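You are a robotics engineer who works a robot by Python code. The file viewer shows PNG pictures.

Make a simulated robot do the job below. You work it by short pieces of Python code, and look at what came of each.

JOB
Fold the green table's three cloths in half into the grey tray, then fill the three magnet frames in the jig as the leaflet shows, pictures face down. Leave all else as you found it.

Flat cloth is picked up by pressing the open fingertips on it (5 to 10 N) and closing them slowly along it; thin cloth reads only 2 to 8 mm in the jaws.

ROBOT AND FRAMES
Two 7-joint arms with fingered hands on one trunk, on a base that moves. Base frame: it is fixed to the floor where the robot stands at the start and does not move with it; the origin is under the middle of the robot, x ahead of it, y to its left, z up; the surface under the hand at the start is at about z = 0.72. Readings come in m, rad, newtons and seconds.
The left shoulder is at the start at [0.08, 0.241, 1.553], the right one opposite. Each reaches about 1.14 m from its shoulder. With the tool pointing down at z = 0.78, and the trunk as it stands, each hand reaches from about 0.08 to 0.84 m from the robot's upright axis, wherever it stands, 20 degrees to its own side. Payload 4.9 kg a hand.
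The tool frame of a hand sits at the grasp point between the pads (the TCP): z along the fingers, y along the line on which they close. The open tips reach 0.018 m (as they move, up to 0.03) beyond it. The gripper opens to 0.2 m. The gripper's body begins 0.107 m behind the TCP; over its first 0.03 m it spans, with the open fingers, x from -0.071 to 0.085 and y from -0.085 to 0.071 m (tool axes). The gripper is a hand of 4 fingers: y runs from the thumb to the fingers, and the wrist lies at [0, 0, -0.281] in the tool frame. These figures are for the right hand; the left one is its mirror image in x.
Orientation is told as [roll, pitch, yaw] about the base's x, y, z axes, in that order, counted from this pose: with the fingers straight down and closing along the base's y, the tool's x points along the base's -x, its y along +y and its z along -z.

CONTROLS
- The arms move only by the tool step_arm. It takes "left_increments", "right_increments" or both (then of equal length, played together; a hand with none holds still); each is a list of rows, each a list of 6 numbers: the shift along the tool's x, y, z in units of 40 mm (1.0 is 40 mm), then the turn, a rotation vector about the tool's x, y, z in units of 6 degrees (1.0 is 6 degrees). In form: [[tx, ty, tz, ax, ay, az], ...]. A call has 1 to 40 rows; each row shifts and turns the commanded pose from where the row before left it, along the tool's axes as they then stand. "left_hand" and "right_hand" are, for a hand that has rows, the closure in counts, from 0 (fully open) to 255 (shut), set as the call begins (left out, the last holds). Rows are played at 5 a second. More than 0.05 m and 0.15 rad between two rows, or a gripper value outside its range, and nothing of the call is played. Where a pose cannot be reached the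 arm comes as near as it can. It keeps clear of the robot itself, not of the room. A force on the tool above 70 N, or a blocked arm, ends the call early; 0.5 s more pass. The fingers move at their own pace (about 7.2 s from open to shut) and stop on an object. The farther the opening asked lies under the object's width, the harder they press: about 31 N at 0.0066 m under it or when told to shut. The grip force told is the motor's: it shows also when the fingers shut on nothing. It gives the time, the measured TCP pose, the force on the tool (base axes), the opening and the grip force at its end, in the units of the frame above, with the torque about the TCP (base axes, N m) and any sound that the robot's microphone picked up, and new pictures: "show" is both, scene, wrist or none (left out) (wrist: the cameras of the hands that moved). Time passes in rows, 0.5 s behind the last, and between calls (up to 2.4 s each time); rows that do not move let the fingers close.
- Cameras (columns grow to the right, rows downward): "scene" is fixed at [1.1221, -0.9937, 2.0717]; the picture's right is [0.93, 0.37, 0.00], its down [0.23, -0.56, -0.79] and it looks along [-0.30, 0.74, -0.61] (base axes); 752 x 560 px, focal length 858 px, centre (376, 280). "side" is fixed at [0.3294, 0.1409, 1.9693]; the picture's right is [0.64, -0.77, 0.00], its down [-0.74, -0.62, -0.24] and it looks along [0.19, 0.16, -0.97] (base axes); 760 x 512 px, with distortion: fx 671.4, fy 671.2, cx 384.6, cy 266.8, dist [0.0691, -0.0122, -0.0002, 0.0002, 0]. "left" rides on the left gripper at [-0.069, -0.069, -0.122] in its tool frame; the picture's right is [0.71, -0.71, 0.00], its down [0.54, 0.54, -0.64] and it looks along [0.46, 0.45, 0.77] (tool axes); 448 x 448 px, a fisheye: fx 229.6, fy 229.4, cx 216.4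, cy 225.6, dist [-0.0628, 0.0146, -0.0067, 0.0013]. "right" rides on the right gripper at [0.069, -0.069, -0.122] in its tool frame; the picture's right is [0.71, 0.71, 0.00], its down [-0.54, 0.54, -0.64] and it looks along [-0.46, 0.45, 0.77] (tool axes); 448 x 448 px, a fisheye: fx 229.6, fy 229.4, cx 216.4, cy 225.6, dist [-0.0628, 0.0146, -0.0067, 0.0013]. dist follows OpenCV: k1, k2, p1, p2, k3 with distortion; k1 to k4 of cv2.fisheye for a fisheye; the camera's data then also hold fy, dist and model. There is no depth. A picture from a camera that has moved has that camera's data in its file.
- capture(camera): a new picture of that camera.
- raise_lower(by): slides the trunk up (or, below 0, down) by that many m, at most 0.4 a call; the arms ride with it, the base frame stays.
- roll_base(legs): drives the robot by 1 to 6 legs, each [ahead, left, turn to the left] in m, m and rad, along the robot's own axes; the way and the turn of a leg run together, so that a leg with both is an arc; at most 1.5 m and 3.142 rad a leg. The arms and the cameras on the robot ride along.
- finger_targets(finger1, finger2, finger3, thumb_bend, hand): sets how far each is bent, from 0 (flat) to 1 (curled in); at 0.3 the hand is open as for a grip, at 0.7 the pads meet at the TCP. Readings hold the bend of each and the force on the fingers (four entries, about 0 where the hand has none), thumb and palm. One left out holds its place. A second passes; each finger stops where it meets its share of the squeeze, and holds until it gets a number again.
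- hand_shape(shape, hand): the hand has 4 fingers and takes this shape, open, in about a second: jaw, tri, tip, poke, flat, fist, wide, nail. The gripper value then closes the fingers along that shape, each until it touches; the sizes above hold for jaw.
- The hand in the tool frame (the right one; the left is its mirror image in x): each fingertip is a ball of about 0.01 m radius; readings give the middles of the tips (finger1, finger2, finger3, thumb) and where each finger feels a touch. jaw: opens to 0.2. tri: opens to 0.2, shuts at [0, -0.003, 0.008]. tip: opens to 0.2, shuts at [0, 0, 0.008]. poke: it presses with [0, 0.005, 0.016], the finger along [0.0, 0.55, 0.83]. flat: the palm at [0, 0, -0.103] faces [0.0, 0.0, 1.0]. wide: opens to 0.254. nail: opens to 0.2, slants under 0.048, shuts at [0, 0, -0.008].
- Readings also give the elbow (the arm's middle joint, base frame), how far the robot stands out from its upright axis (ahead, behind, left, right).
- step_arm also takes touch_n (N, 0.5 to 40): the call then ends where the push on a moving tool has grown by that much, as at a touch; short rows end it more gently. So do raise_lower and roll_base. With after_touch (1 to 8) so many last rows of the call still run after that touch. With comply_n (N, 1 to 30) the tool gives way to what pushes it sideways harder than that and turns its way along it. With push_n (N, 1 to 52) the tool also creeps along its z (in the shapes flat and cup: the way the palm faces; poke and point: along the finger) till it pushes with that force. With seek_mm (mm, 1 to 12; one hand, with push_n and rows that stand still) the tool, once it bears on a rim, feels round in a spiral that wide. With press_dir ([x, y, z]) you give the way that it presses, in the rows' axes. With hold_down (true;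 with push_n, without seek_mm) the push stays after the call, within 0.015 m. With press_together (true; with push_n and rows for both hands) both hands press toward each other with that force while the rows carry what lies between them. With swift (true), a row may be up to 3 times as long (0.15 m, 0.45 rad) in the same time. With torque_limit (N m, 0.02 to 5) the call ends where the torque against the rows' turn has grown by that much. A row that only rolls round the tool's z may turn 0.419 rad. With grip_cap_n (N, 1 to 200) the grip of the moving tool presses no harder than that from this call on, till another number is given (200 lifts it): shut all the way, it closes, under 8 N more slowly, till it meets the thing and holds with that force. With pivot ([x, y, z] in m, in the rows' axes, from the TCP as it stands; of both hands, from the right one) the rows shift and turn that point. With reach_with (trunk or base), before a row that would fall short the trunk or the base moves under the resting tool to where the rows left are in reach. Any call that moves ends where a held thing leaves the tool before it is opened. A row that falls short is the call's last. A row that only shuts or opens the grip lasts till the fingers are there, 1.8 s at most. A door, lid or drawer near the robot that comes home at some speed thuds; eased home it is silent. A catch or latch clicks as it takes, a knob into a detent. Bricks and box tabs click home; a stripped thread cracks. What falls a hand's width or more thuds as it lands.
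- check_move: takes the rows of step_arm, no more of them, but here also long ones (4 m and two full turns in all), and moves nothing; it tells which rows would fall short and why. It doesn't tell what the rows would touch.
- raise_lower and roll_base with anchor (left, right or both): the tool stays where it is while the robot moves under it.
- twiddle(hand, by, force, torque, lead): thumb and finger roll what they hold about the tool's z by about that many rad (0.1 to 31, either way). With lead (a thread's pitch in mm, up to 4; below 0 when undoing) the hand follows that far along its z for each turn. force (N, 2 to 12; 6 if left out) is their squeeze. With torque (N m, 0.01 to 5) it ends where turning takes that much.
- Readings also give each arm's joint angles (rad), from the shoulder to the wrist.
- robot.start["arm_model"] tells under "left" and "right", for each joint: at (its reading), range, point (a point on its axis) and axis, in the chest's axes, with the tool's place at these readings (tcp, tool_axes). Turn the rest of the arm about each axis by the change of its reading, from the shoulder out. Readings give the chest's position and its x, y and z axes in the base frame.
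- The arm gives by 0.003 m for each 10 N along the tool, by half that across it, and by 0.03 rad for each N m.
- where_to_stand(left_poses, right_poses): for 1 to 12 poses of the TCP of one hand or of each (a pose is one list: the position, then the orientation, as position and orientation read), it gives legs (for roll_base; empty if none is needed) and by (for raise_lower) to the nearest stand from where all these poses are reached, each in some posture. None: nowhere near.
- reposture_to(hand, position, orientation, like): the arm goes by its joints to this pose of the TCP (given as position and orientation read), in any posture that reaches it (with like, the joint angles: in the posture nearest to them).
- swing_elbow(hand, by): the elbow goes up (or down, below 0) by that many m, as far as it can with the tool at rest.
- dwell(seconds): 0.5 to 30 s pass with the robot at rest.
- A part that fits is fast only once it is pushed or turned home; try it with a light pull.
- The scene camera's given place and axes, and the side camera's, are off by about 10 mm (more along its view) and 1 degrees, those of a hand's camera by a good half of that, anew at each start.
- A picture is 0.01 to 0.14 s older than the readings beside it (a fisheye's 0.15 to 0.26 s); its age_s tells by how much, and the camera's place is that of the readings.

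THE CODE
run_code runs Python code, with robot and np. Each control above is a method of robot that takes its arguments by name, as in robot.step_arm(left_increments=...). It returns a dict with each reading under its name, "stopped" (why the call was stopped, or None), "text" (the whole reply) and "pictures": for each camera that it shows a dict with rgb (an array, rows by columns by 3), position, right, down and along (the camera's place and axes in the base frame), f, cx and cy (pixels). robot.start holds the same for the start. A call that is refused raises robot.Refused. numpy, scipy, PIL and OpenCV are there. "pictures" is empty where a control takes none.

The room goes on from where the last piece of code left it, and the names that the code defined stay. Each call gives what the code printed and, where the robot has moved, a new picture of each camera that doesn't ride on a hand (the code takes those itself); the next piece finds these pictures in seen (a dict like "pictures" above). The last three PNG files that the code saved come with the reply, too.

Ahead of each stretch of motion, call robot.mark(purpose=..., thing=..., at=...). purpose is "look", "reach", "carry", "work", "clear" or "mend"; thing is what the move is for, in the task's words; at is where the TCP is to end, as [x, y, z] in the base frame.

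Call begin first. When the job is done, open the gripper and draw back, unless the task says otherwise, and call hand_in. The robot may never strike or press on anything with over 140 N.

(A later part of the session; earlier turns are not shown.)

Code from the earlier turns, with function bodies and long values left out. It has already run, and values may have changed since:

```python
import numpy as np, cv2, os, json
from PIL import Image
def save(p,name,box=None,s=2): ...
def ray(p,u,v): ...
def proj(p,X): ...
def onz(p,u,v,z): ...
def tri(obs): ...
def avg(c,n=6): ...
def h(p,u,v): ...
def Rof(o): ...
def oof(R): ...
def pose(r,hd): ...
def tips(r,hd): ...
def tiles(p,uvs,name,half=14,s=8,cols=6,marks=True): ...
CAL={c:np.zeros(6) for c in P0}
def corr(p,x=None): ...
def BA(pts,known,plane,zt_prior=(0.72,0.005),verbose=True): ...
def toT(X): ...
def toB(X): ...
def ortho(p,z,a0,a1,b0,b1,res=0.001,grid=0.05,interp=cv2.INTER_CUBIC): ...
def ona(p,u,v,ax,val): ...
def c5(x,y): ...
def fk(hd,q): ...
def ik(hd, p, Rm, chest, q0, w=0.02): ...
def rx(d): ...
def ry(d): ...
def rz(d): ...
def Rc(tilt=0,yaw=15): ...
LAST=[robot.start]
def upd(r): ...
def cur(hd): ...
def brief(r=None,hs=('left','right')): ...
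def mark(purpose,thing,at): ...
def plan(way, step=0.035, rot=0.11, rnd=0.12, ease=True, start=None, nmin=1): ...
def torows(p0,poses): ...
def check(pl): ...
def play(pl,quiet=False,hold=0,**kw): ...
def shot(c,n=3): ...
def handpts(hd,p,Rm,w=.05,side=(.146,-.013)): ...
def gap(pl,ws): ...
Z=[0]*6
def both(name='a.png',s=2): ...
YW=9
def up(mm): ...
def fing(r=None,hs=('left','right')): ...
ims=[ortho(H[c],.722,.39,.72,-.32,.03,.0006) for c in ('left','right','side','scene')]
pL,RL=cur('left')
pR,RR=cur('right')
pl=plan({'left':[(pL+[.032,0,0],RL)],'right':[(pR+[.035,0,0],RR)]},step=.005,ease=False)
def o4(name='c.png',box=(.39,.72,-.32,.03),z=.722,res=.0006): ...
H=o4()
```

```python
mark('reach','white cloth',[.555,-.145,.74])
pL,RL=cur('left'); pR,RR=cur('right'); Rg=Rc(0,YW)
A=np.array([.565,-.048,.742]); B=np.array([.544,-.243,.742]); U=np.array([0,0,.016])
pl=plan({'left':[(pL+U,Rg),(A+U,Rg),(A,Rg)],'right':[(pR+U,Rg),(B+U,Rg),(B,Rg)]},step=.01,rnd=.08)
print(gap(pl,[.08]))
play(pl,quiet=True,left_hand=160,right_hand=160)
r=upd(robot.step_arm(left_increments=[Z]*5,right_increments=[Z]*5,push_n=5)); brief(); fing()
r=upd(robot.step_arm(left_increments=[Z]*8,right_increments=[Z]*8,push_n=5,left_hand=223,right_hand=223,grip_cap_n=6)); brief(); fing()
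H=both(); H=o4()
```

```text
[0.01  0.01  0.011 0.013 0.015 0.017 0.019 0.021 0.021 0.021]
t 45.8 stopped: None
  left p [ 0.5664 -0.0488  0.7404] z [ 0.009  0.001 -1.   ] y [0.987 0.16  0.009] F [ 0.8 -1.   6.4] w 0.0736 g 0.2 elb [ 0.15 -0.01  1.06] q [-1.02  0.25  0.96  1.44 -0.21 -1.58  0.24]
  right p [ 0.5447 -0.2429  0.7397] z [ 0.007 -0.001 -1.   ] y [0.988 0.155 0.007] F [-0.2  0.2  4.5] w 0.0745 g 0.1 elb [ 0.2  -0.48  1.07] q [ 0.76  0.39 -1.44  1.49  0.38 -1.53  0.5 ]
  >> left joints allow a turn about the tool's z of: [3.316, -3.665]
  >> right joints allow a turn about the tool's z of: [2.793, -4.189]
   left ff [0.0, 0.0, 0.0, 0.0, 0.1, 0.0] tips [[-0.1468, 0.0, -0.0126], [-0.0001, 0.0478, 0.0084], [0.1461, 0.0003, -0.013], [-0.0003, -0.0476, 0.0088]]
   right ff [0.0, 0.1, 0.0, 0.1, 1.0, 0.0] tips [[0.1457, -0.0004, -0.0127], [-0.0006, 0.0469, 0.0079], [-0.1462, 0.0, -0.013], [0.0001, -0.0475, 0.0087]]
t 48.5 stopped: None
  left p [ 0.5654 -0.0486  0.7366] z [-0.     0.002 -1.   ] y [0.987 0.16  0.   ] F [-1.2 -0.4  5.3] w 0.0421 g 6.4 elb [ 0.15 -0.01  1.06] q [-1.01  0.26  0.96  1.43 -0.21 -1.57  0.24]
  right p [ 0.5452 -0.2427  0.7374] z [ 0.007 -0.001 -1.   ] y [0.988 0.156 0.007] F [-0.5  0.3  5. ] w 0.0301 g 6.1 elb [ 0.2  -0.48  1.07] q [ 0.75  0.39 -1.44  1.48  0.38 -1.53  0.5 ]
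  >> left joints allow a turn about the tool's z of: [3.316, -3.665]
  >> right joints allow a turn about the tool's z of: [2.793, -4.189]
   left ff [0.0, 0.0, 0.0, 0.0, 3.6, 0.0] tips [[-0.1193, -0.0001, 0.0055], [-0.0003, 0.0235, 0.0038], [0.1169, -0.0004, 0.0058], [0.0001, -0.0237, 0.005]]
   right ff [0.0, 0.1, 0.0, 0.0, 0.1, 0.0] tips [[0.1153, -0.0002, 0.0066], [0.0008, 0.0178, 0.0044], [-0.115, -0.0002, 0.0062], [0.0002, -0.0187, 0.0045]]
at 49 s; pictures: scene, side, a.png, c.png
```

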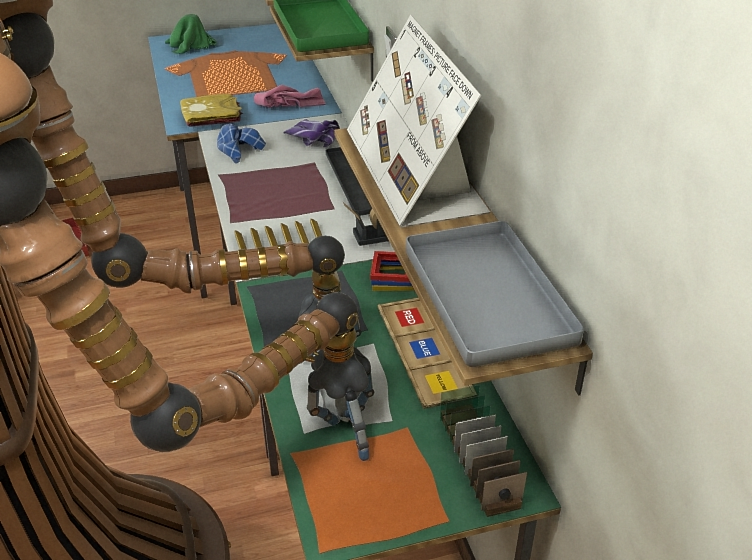

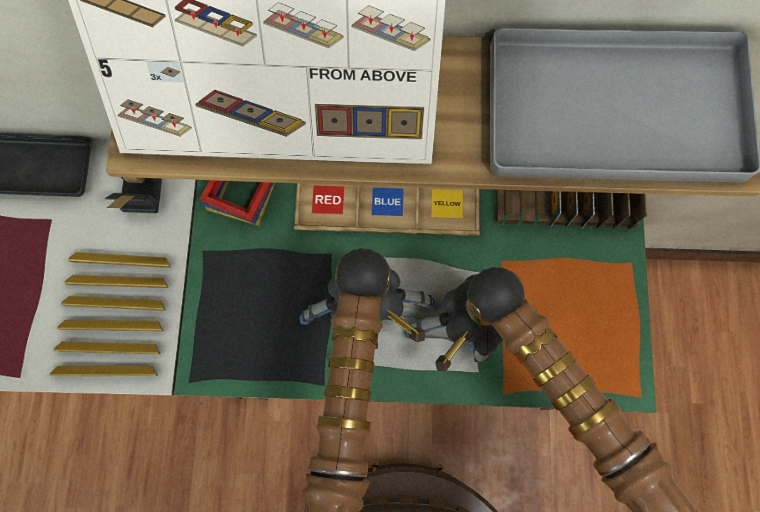

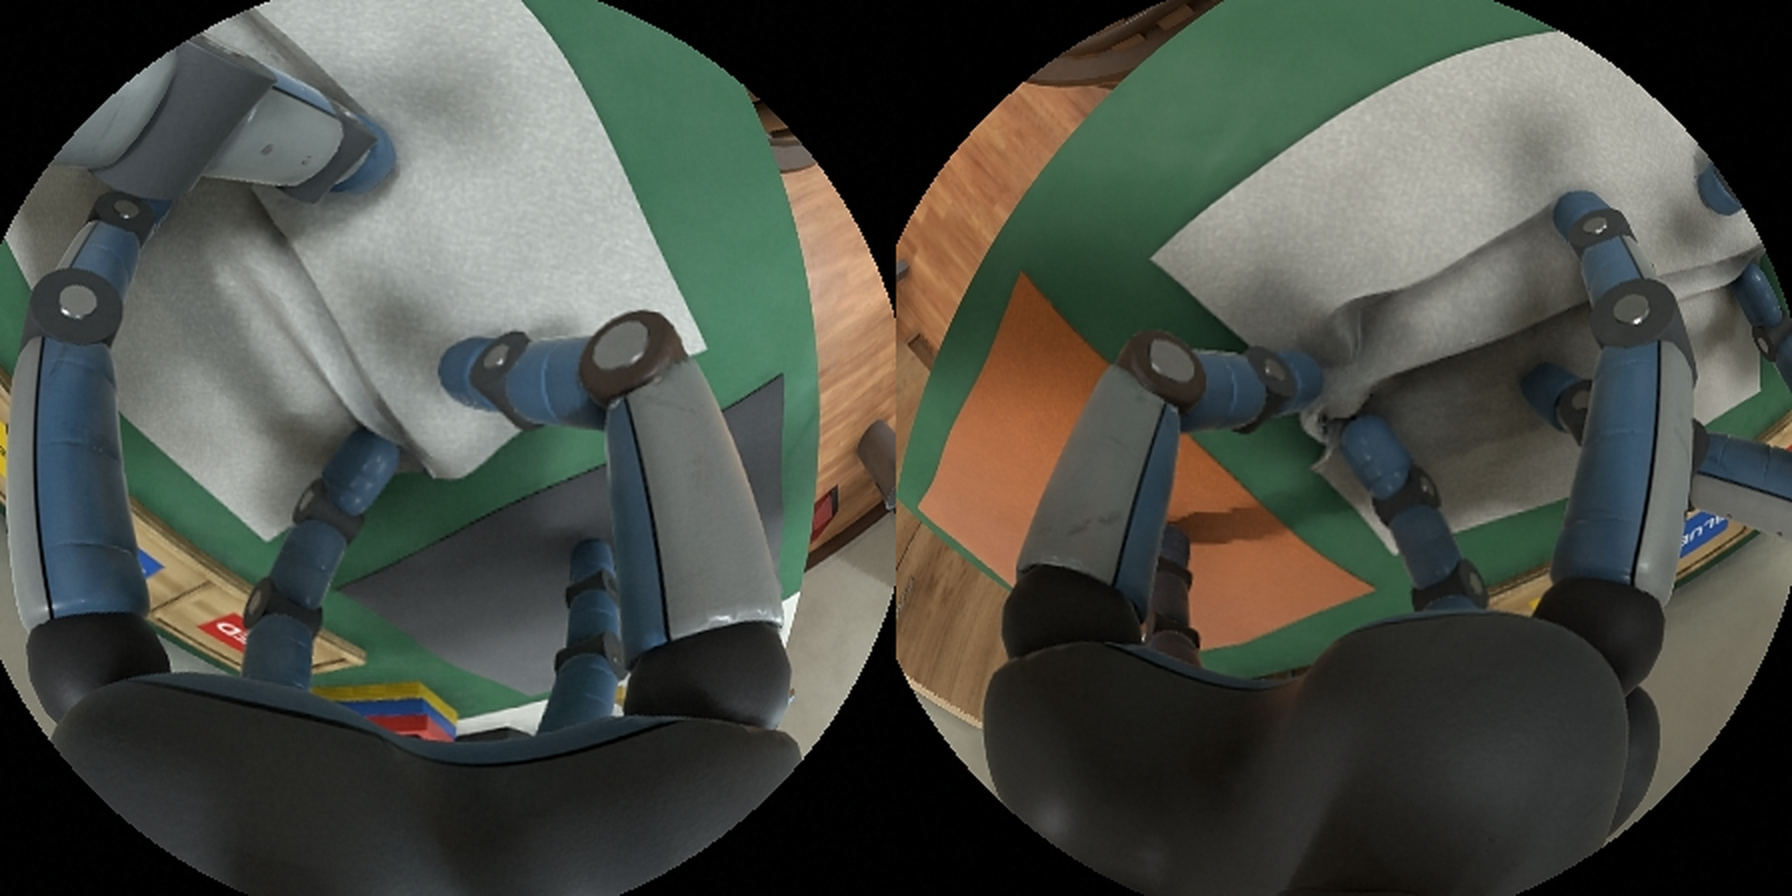

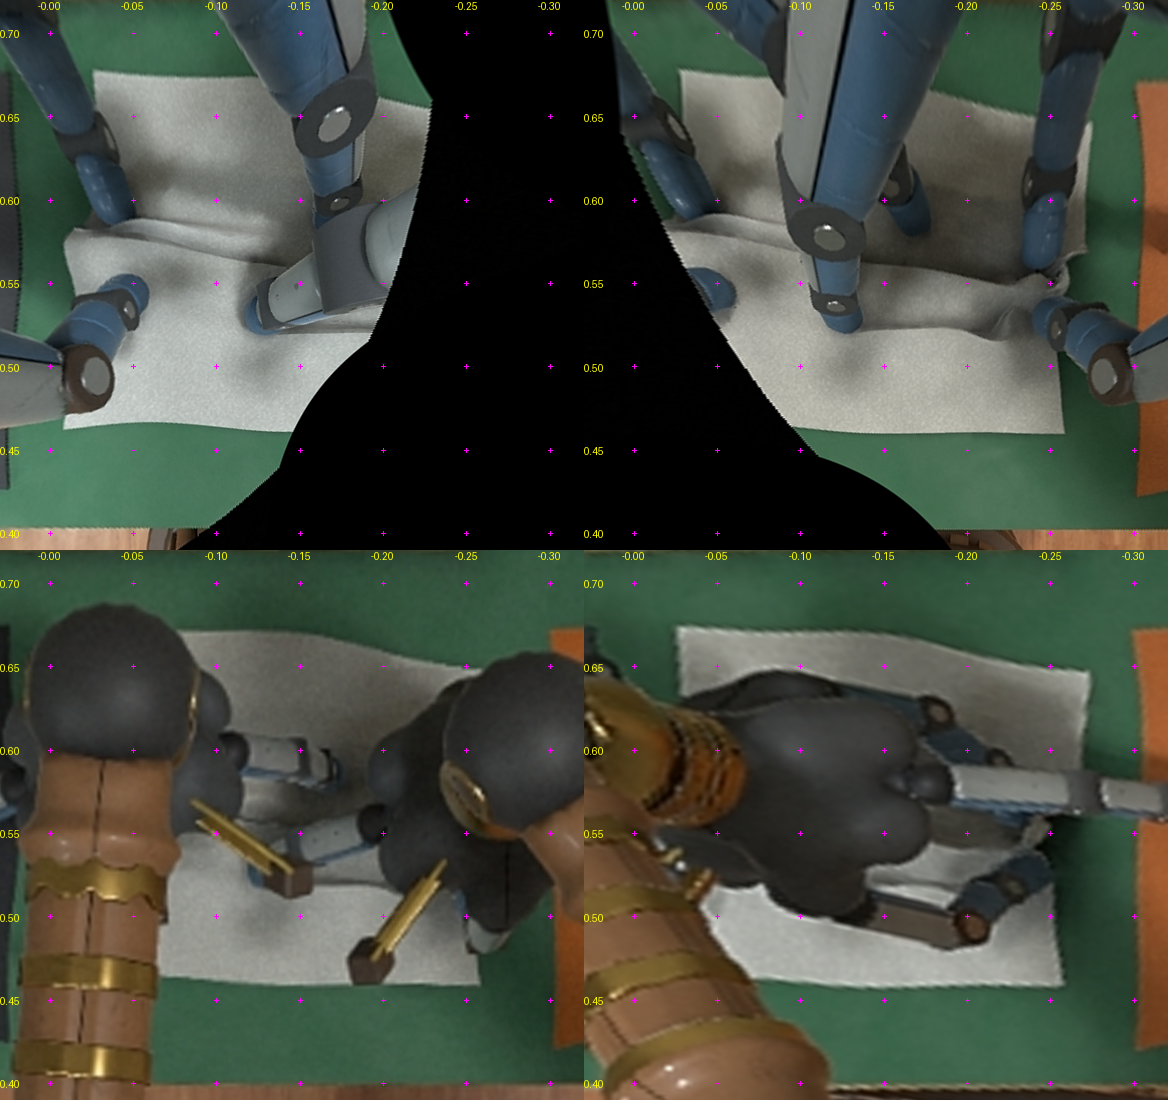

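```python
r=upd(robot.step_arm(left_increments=[up(1.5)]+[Z]*9,right_increments=[up(1.5)]+[Z]*9,left_hand=255,right_hand=255,grip_cap_n=7)); brief(); fing()
H=both('b.png')
mark('work','white cloth',[.555,-.145,.78])
pL,RL=cur('left'); pR,RR=cur('right'); U=np.array([0,0,.045])
if r['stopped'] is None:
    r=play(plan({'left':[(pL+U,RL)],'right':[(pR+U,RR)]},step=.008)); fing()
    H=both(); save(shot('scene'),'c.png',(260,300,420,460),6)
```

```text
t 51.1 stopped: None
  left p [ 0.5653 -0.0484  0.7374] z [ 0.002  0.    -1.   ] y [0.987 0.16  0.002] F [-0.7 -0.9  1.2] w 0.0281 g 7.1 elb [ 0.15 -0.01  1.06] q [-1.02  0.25  0.96  1.43 -0.2  -1.58  0.24]
  right p [ 0.5452 -0.2427  0.7379] z [ 0.007 -0.001 -1.   ] y [0.988 0.154 0.007] F [-0.   1.3  1.7] w 0.0221 g 6.7 elb [ 0.2  -0.48  1.07] q [ 0.75  0.39 -1.44  1.48  0.38 -1.53  0.5 ]
  >> left joints allow a turn about the tool's z of: [3.316, -3.665]
  >> right joints allow a turn about the tool's z of: [2.793, -4.189]
   left ff [0.0, 0.1, 0.0, 0.0, 0.1, 0.1] tips [[-0.1162, -0.0002, 0.0066], [-0.0005, 0.0156, 0.0042], [0.1167, -0.0001, 0.006], [-0.0002, -0.0184, 0.0049]]
   right ff [0.0, 0.1, 0.0, 0.0, 0.0, 0.1] tips [[0.1153, -0.0002, 0.0066], [-0.0002, 0.0147, 0.0039], [-0.115, -0.0002, 0.0062], [-0.0005, -0.0127, 0.0052]]
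t 52.3 stopped: stopped in row 4 (left hand): the held thing left the tool; the commanded pose is now the measured one
  left p [ 0.5653 -0.0484  0.7559] z [ 0.004 -0.001 -1.   ] y [0.987 0.16  0.004] F [ 0.6 -1.1 -1.1] w 0.0176 g 0.1 elb [ 0.15 -0.    1.06] q [-1.02  0.25  0.95  1.48 -0.2  -1.62  0.25]
  right p [ 0.5449 -0.2425  0.7572] z [ 0.007 -0.001 -1.   ] y [0.988 0.154 0.007] F [-0.9  0.5  0.6] w 0.0216 g 7.0 elb [ 0.2  -0.48  1.07] q [ 0.77  0.39 -1.44  1.53  0.38 -1.58  0.5 ]
  >> left joints allow a turn about the tool's z of: [3.316, -3.665]
  >> right joints allow a turn about the tool's z of: [2.793, -4.189]
  >> stopped in row 4 (left hand): the held thing left the tool; the commanded pose is now the measured one
   left ff [0.1, 0.0, 0.0, 0.1, 0.0, 0.0] tips [[-0.1384, -0.0002, -0.0058], [-0.0006, 0.0168, 0.0066], [0.1368, 0.0002, -0.0063], [-0.0005, -0.0167, 0.0068]]
   right ff [0.0, 0.0, 0.1, 0.1, 0.1, 0.0] tips [[0.1153, -0.0002, 0.0066], [0.0002, 0.0134, 0.0036], [-0.115, -0.0002, 0.0062], [-0.0005, -0.0127, 0.0052]]
at 53 s; pictures: scene, side, b.png, a.png, c.png
```

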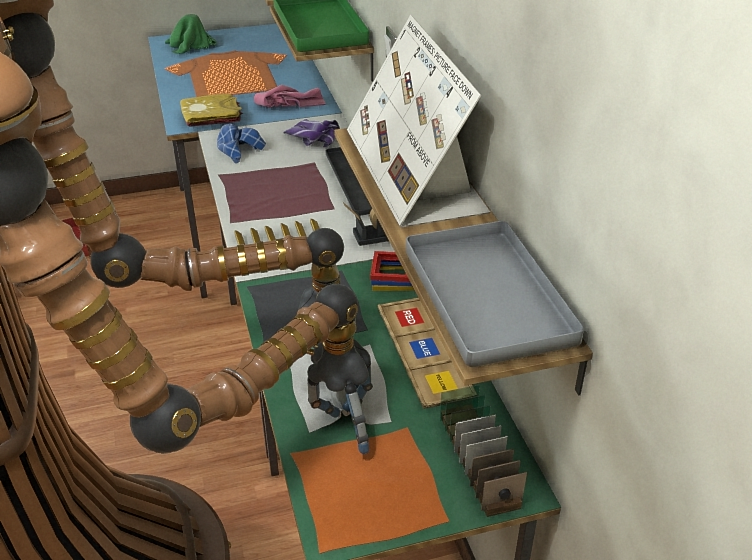

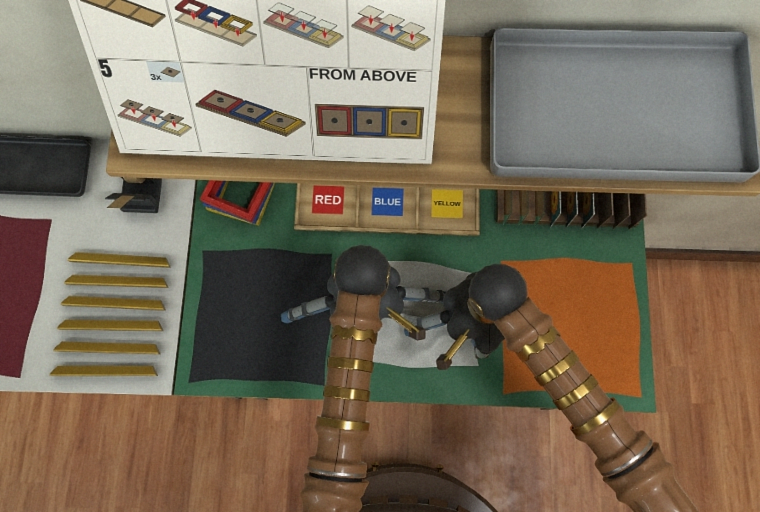

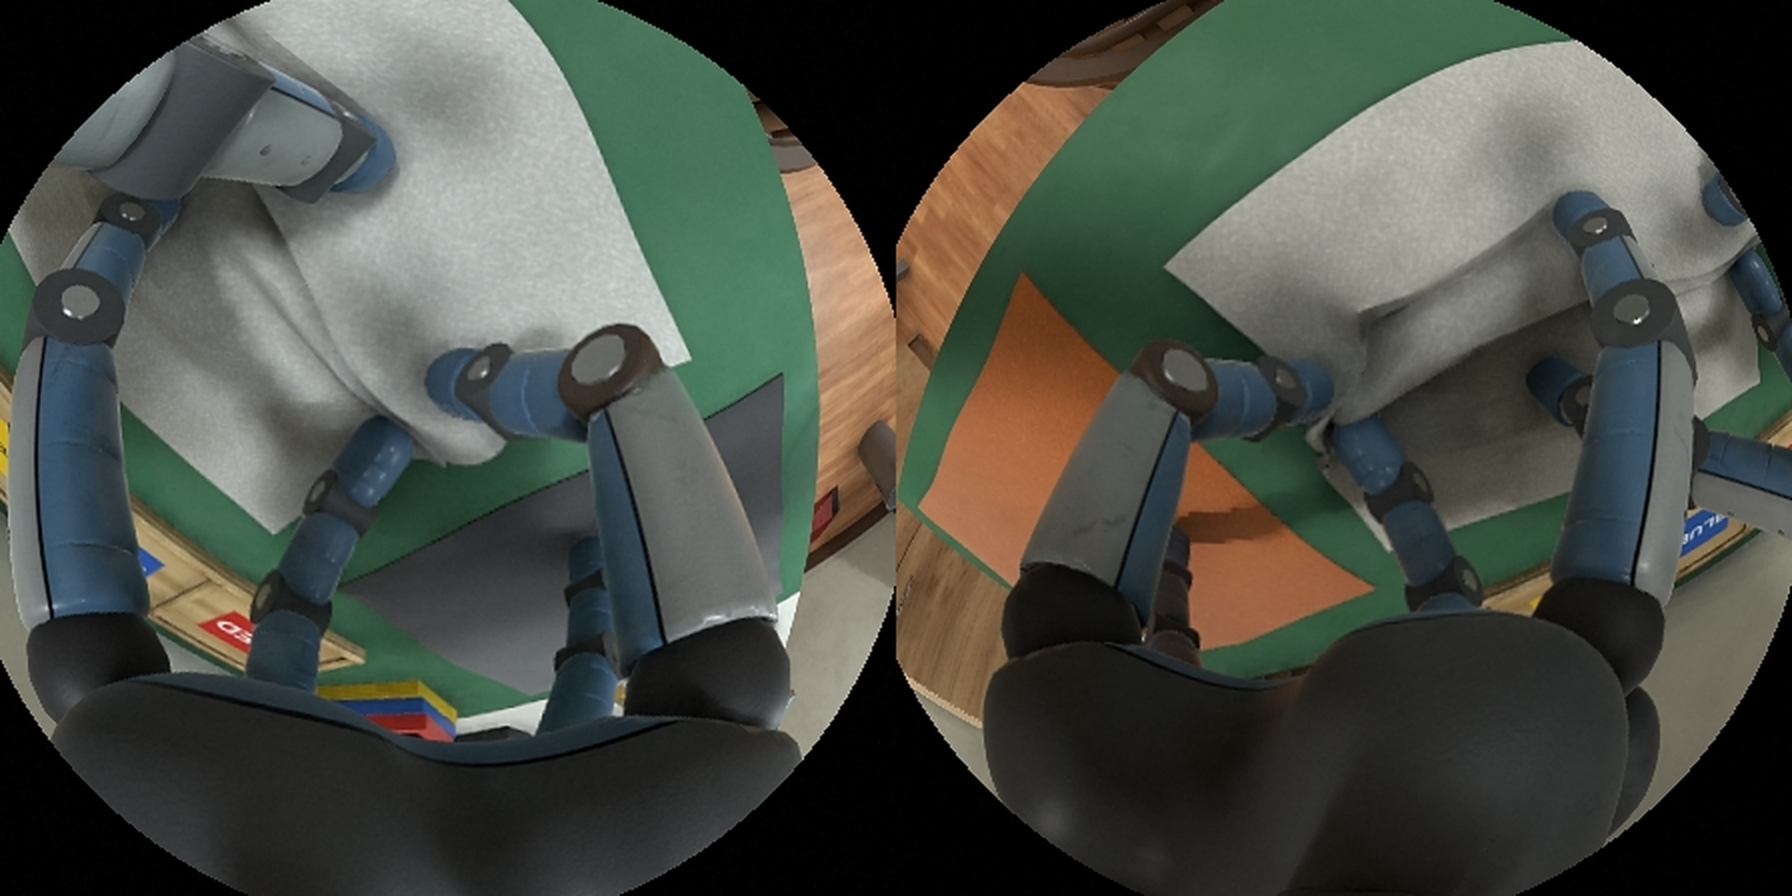

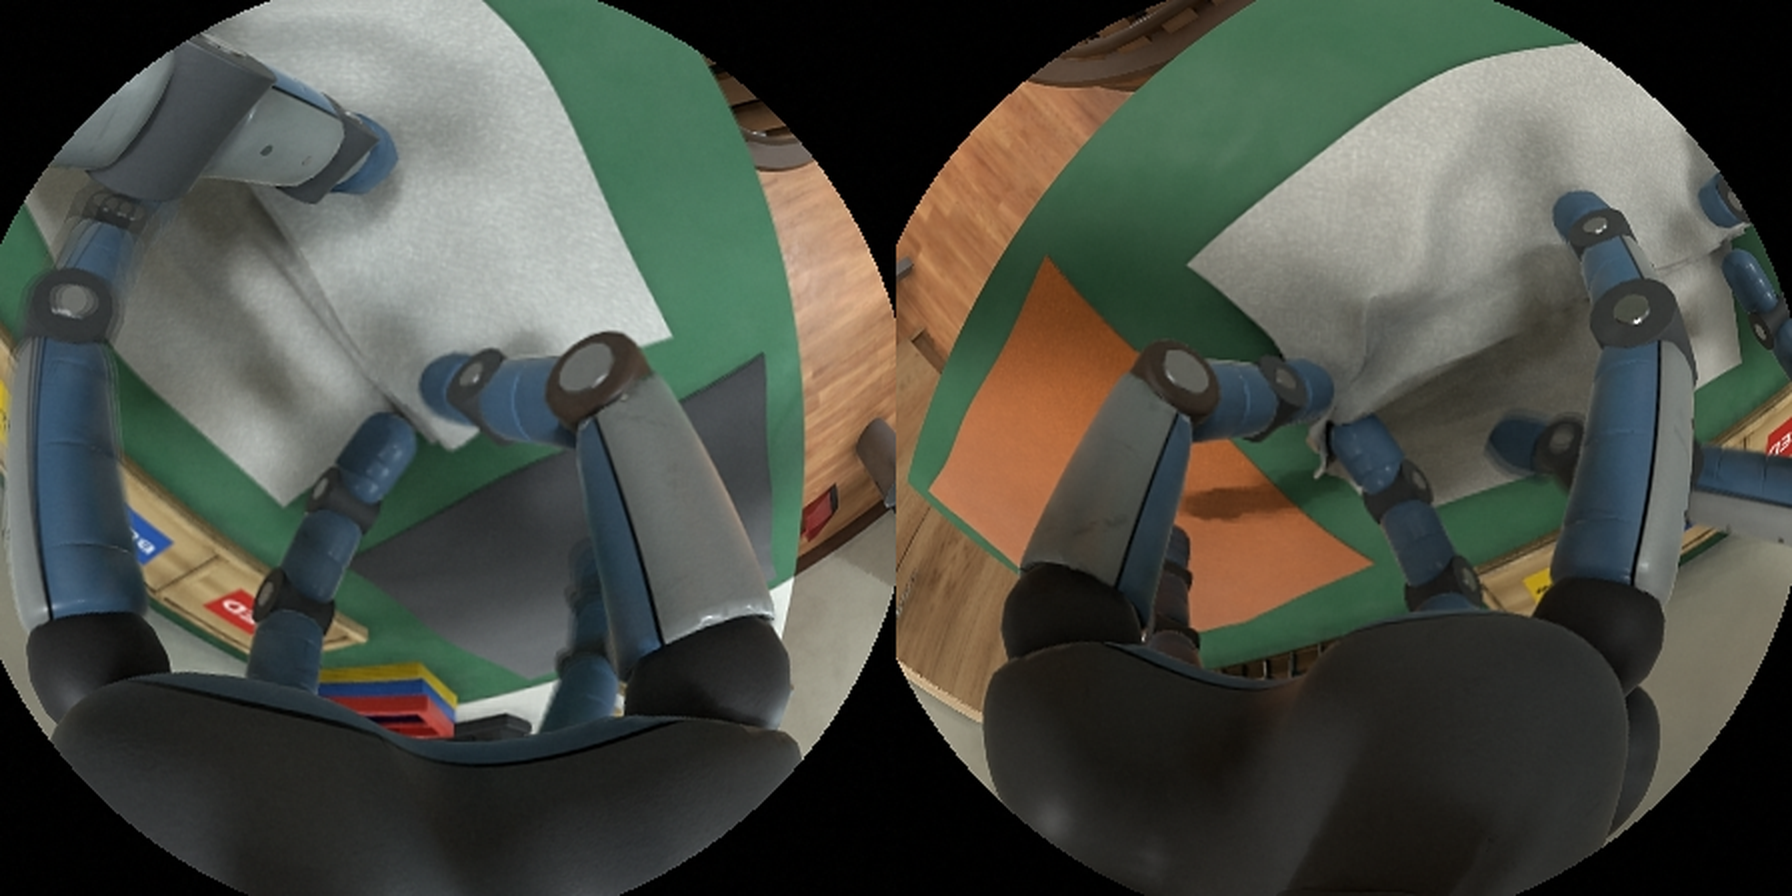

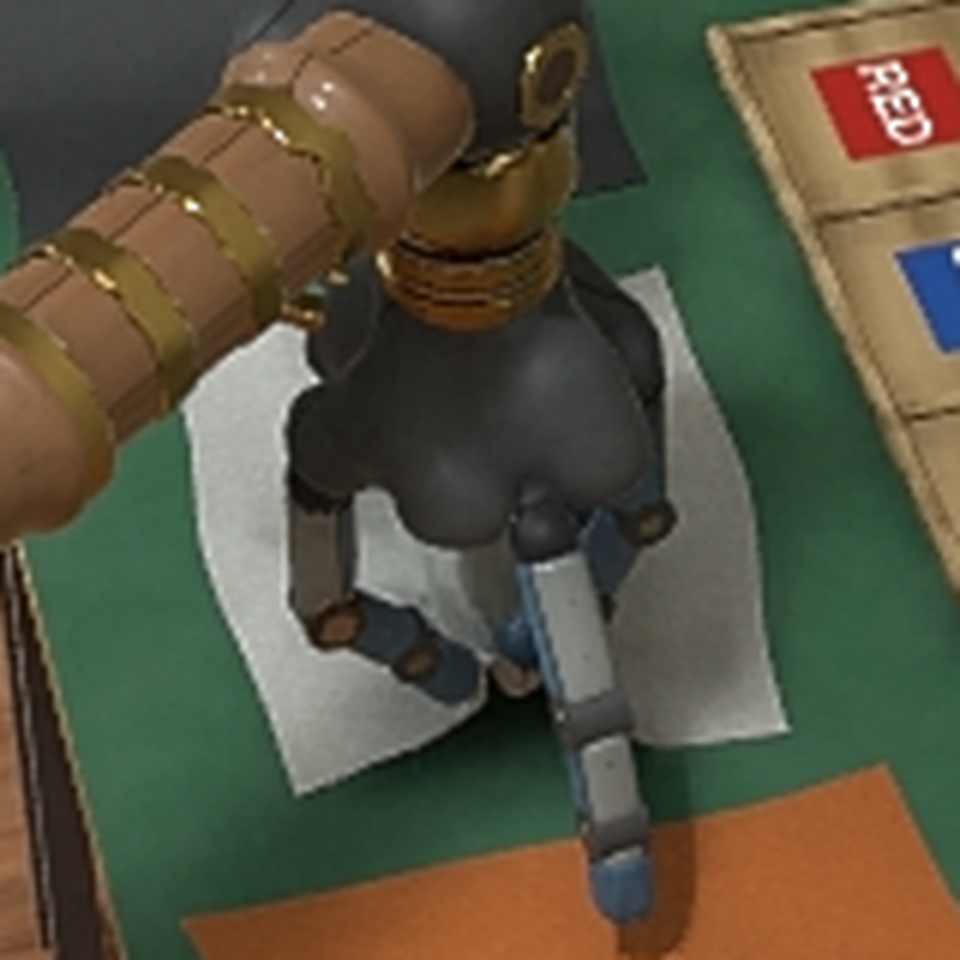

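```python
r=upd(robot.dwell(seconds=.5)); brief(); fing()
H=both()
save(np.hstack([H['left']['rgb'][110:310,110:320],H['right']['rgb'][110:310,110:320]]),'b.png',s=4.5)
```

```text
t 53.2 stopped: None
  left p [ 0.5656 -0.0486  0.7558] z [ 0.002 -0.002 -1.   ] y [0.987 0.16  0.002] F [ 0.5 -1.3 -1.2] w 0.0 g 7.0 elb [ 0.15 -0.01  1.06] q [-1.02  0.25  0.95  1.48 -0.2  -1.62  0.24]
  right p [ 0.545  -0.2424  0.7574] z [ 0.007 -0.001 -1.   ] y [0.988 0.154 0.007] F [-0.9  0.2  0.3] w 0.0214 g 6.4 elb [ 0.2  -0.48  1.07] q [ 0.77  0.39 -1.44  1.53  0.38 -1.58  0.5 ]
   left ff [0.0, 0.0, 0.1, 0.0, 0.1, 0.0] tips [[-0.144, -0.0007, -0.0114], [-0.0001, 0.0085, 0.0073], [0.1446, 0.0001, -0.0128], [0.0001, -0.0069, 0.0088]]
   right ff [0.1, 0.0, 0.1, 0.0, 0.0, 0.0] tips [[0.1153, -0.0002, 0.0066], [0.0002, 0.0134, 0.0036], [-0.115, -0.0002, 0.0062], [-0.0005, -0.0127, 0.0052]]
at 53 s; pictures: scene, side, a.png, b.png
```

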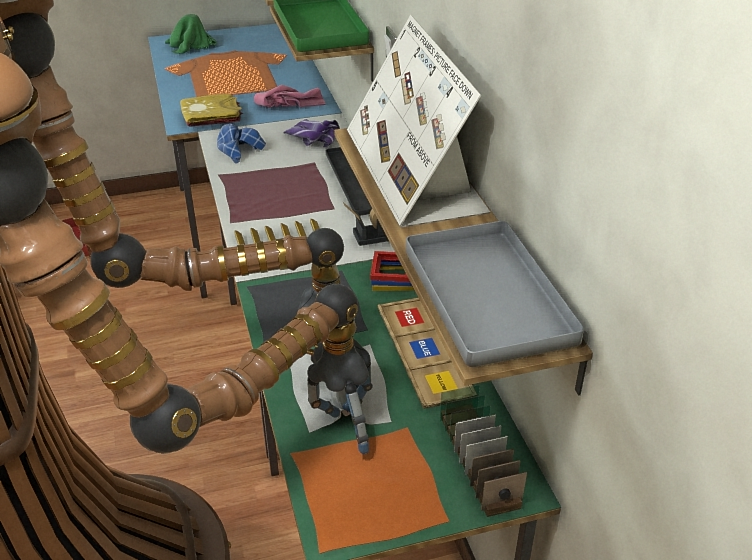

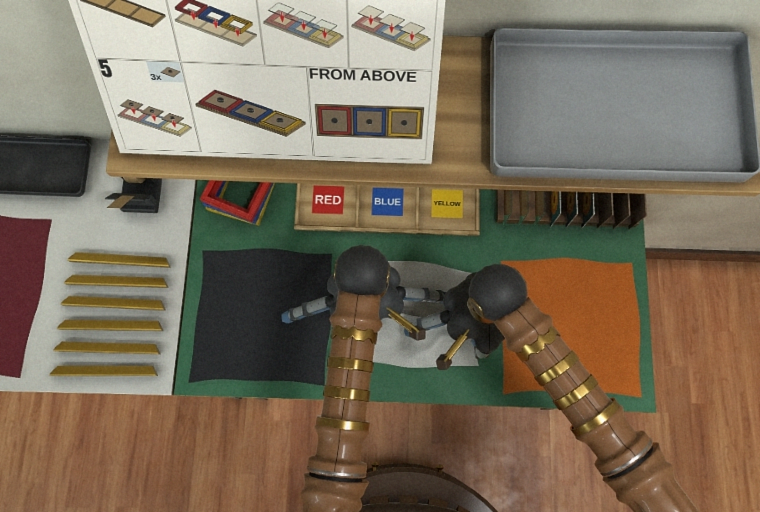

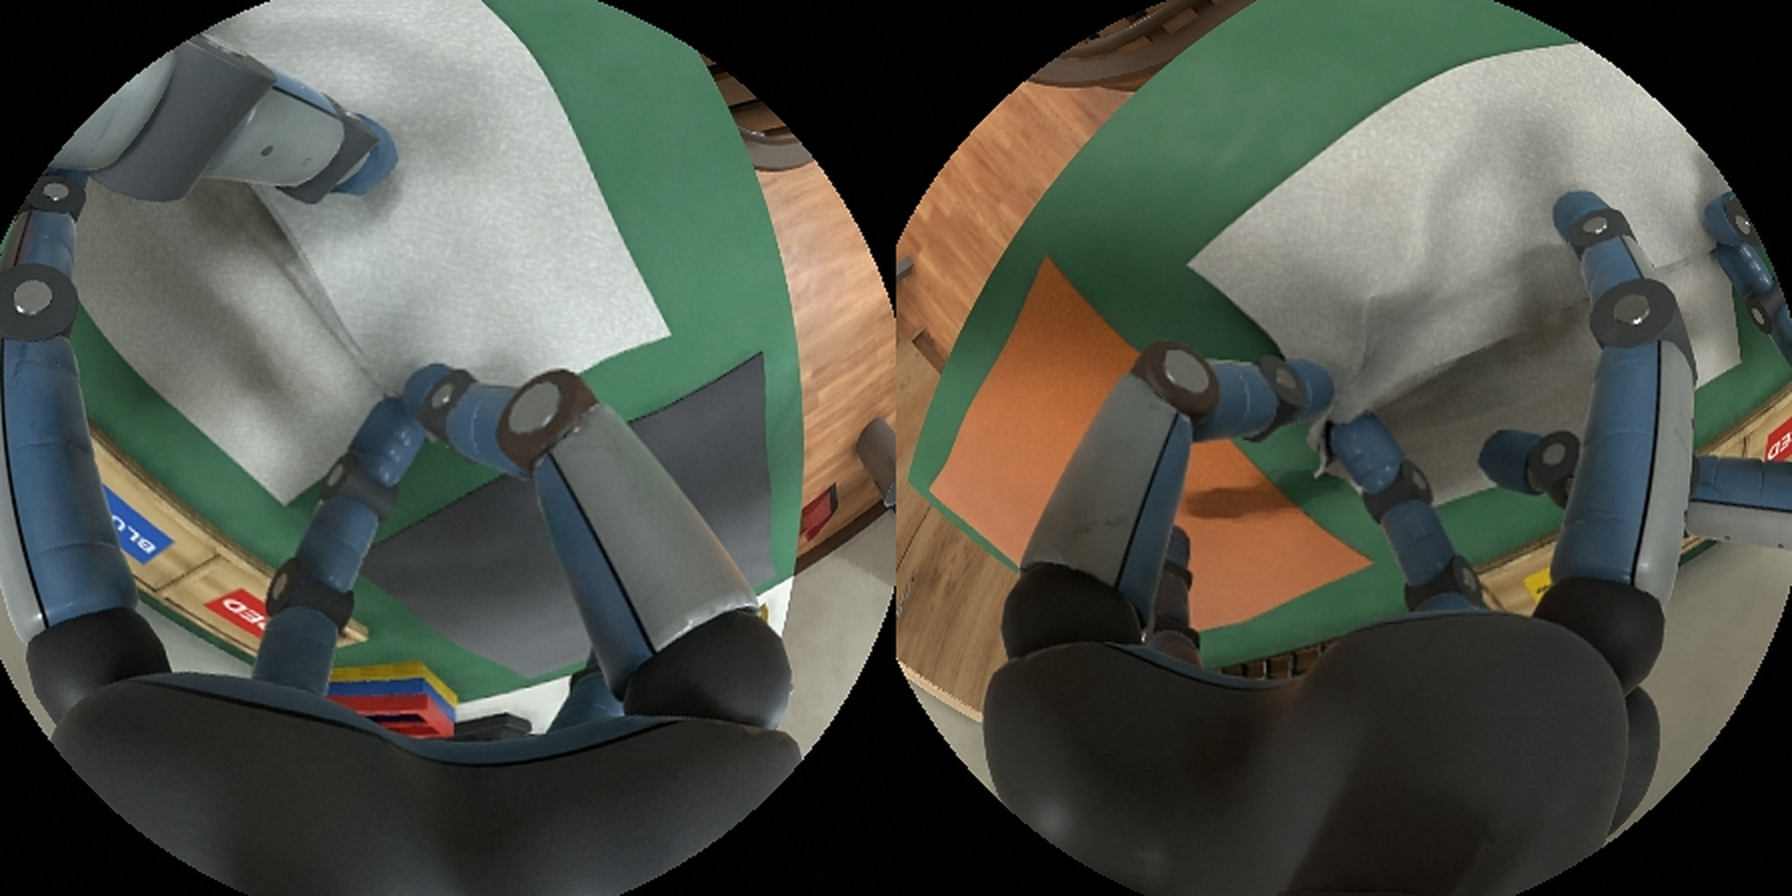

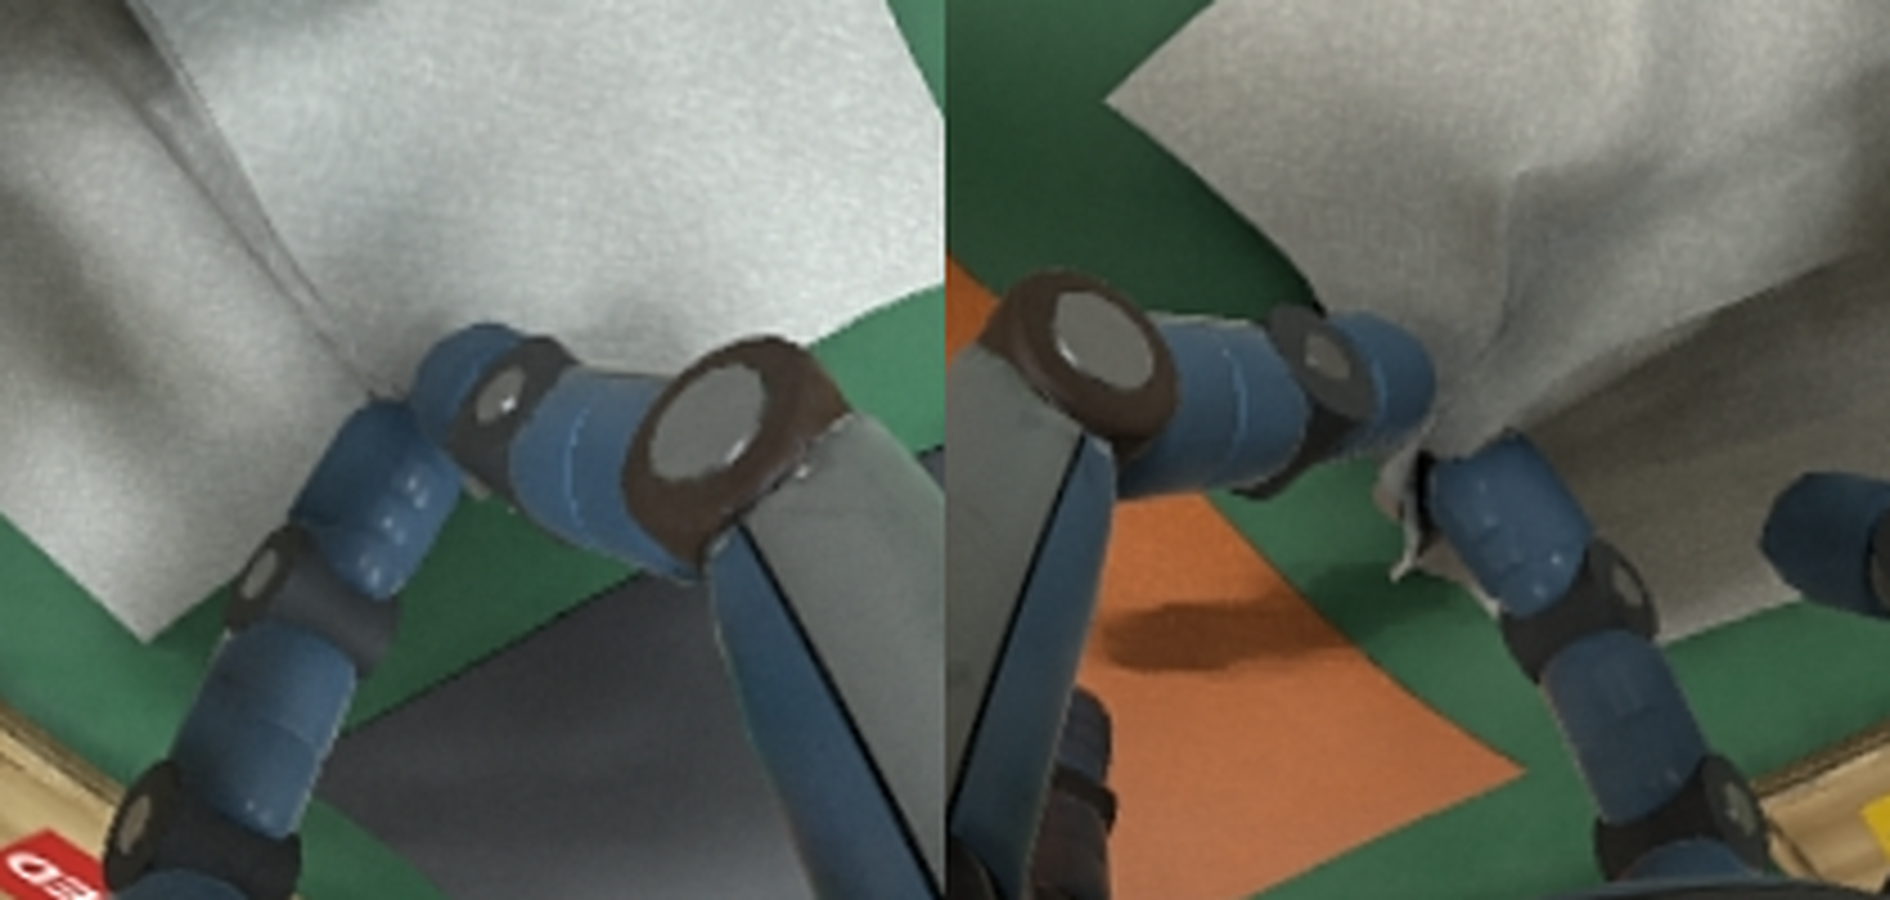

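```python
mark('mend','white cloth',[.568,-.051,.741])
pL,RL=cur('left')
r=upd(robot.step_arm(left_increments=[Z],left_hand=204))
r=play(plan({'left':[((.568,-.052,.7405),Rc(0,YW))]},step=.006)); fing()
H=both('b.png')
r=upd(robot.step_arm(left_increments=[Z]*6,left_hand=255,grip_cap_n=9)); brief(); fing()
H=both()
save(np.hstack([H['left']['rgb'][110:310,110:320],H['right']['rgb'][110:310,110:320]]),'c.png',s=4.5)
```

```text
t 55.6 stopped: None
  left p [ 0.568  -0.0518  0.7407] z [ 0.004  0.001 -1.   ] y [0.987 0.16  0.004] F [ 0.7 -0.8  3.8] w 0.0389 g 0.1 elb [ 0.15 -0.01  1.06] q [-1.01  0.26  0.94  1.43 -0.21 -1.58  0.25]
  >> left joints allow a turn about the tool's z of: [3.316, -3.665]
   left ff [0.0, 0.0, 0.0, 0.1, 0.0, 0.0] tips [[-0.1457, 0.0, -0.0133], [-0.0003, 0.03, 0.0081], [0.1425, 0.0001, -0.0104], [0.0006, -0.0291, 0.007]]
   right ff [0.0, 0.1, 0.0, 0.0, 0.0, 0.0] tips [[0.1153, -0.0002, 0.0066], [0.0002, 0.0134, 0.0036], [-0.115, -0.0002, 0.0062], [-0.0005, -0.0127, 0.0052]]
t 58.9 stopped: None
  left p [ 0.5679 -0.0518  0.7412] z [ 0.003  0.    -1.   ] y [0.987 0.162 0.003] F [ 0.4 -0.4  3.7] w 0.0074 g 8.8 elb [ 0.15 -0.01  1.06] q [-1.01  0.26  0.94  1.44 -0.21 -1.58  0.25]
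  right p [ 0.545  -0.2424  0.7574] z [ 0.007 -0.001 -1.   ] y [0.988 0.154 0.007] F [-1.   0.2  0.2] w 0.0214 g 7.2 elb [ 0.2  -0.48  1.07] q [ 0.77  0.39 -1.44  1.53  0.38 -1.58  0.5 ]
  >> left joints allow a turn about the tool's z of: [3.316, -3.665]
   left ff [0.1, 0.0, 0.1, 0.0, 0.1, 0.1] tips [[-0.1161, -0.0001, 0.006], [0.0001, 0.0182, 0.0059], [0.1191, -0.0004, 0.005], [0.001, -0.0028, 0.0068]]
   right ff [0.0, 0.1, 0.0, 0.1, 0.0, 0.1] tips [[0.1153, -0.0002, 0.0066], [0.0, 0.014, 0.0027], [-0.115, -0.0002, 0.0062], [-0.0005, -0.0127, 0.0052]]
at 59 s; pictures: scene, side, b.png, a.png, c.png
```

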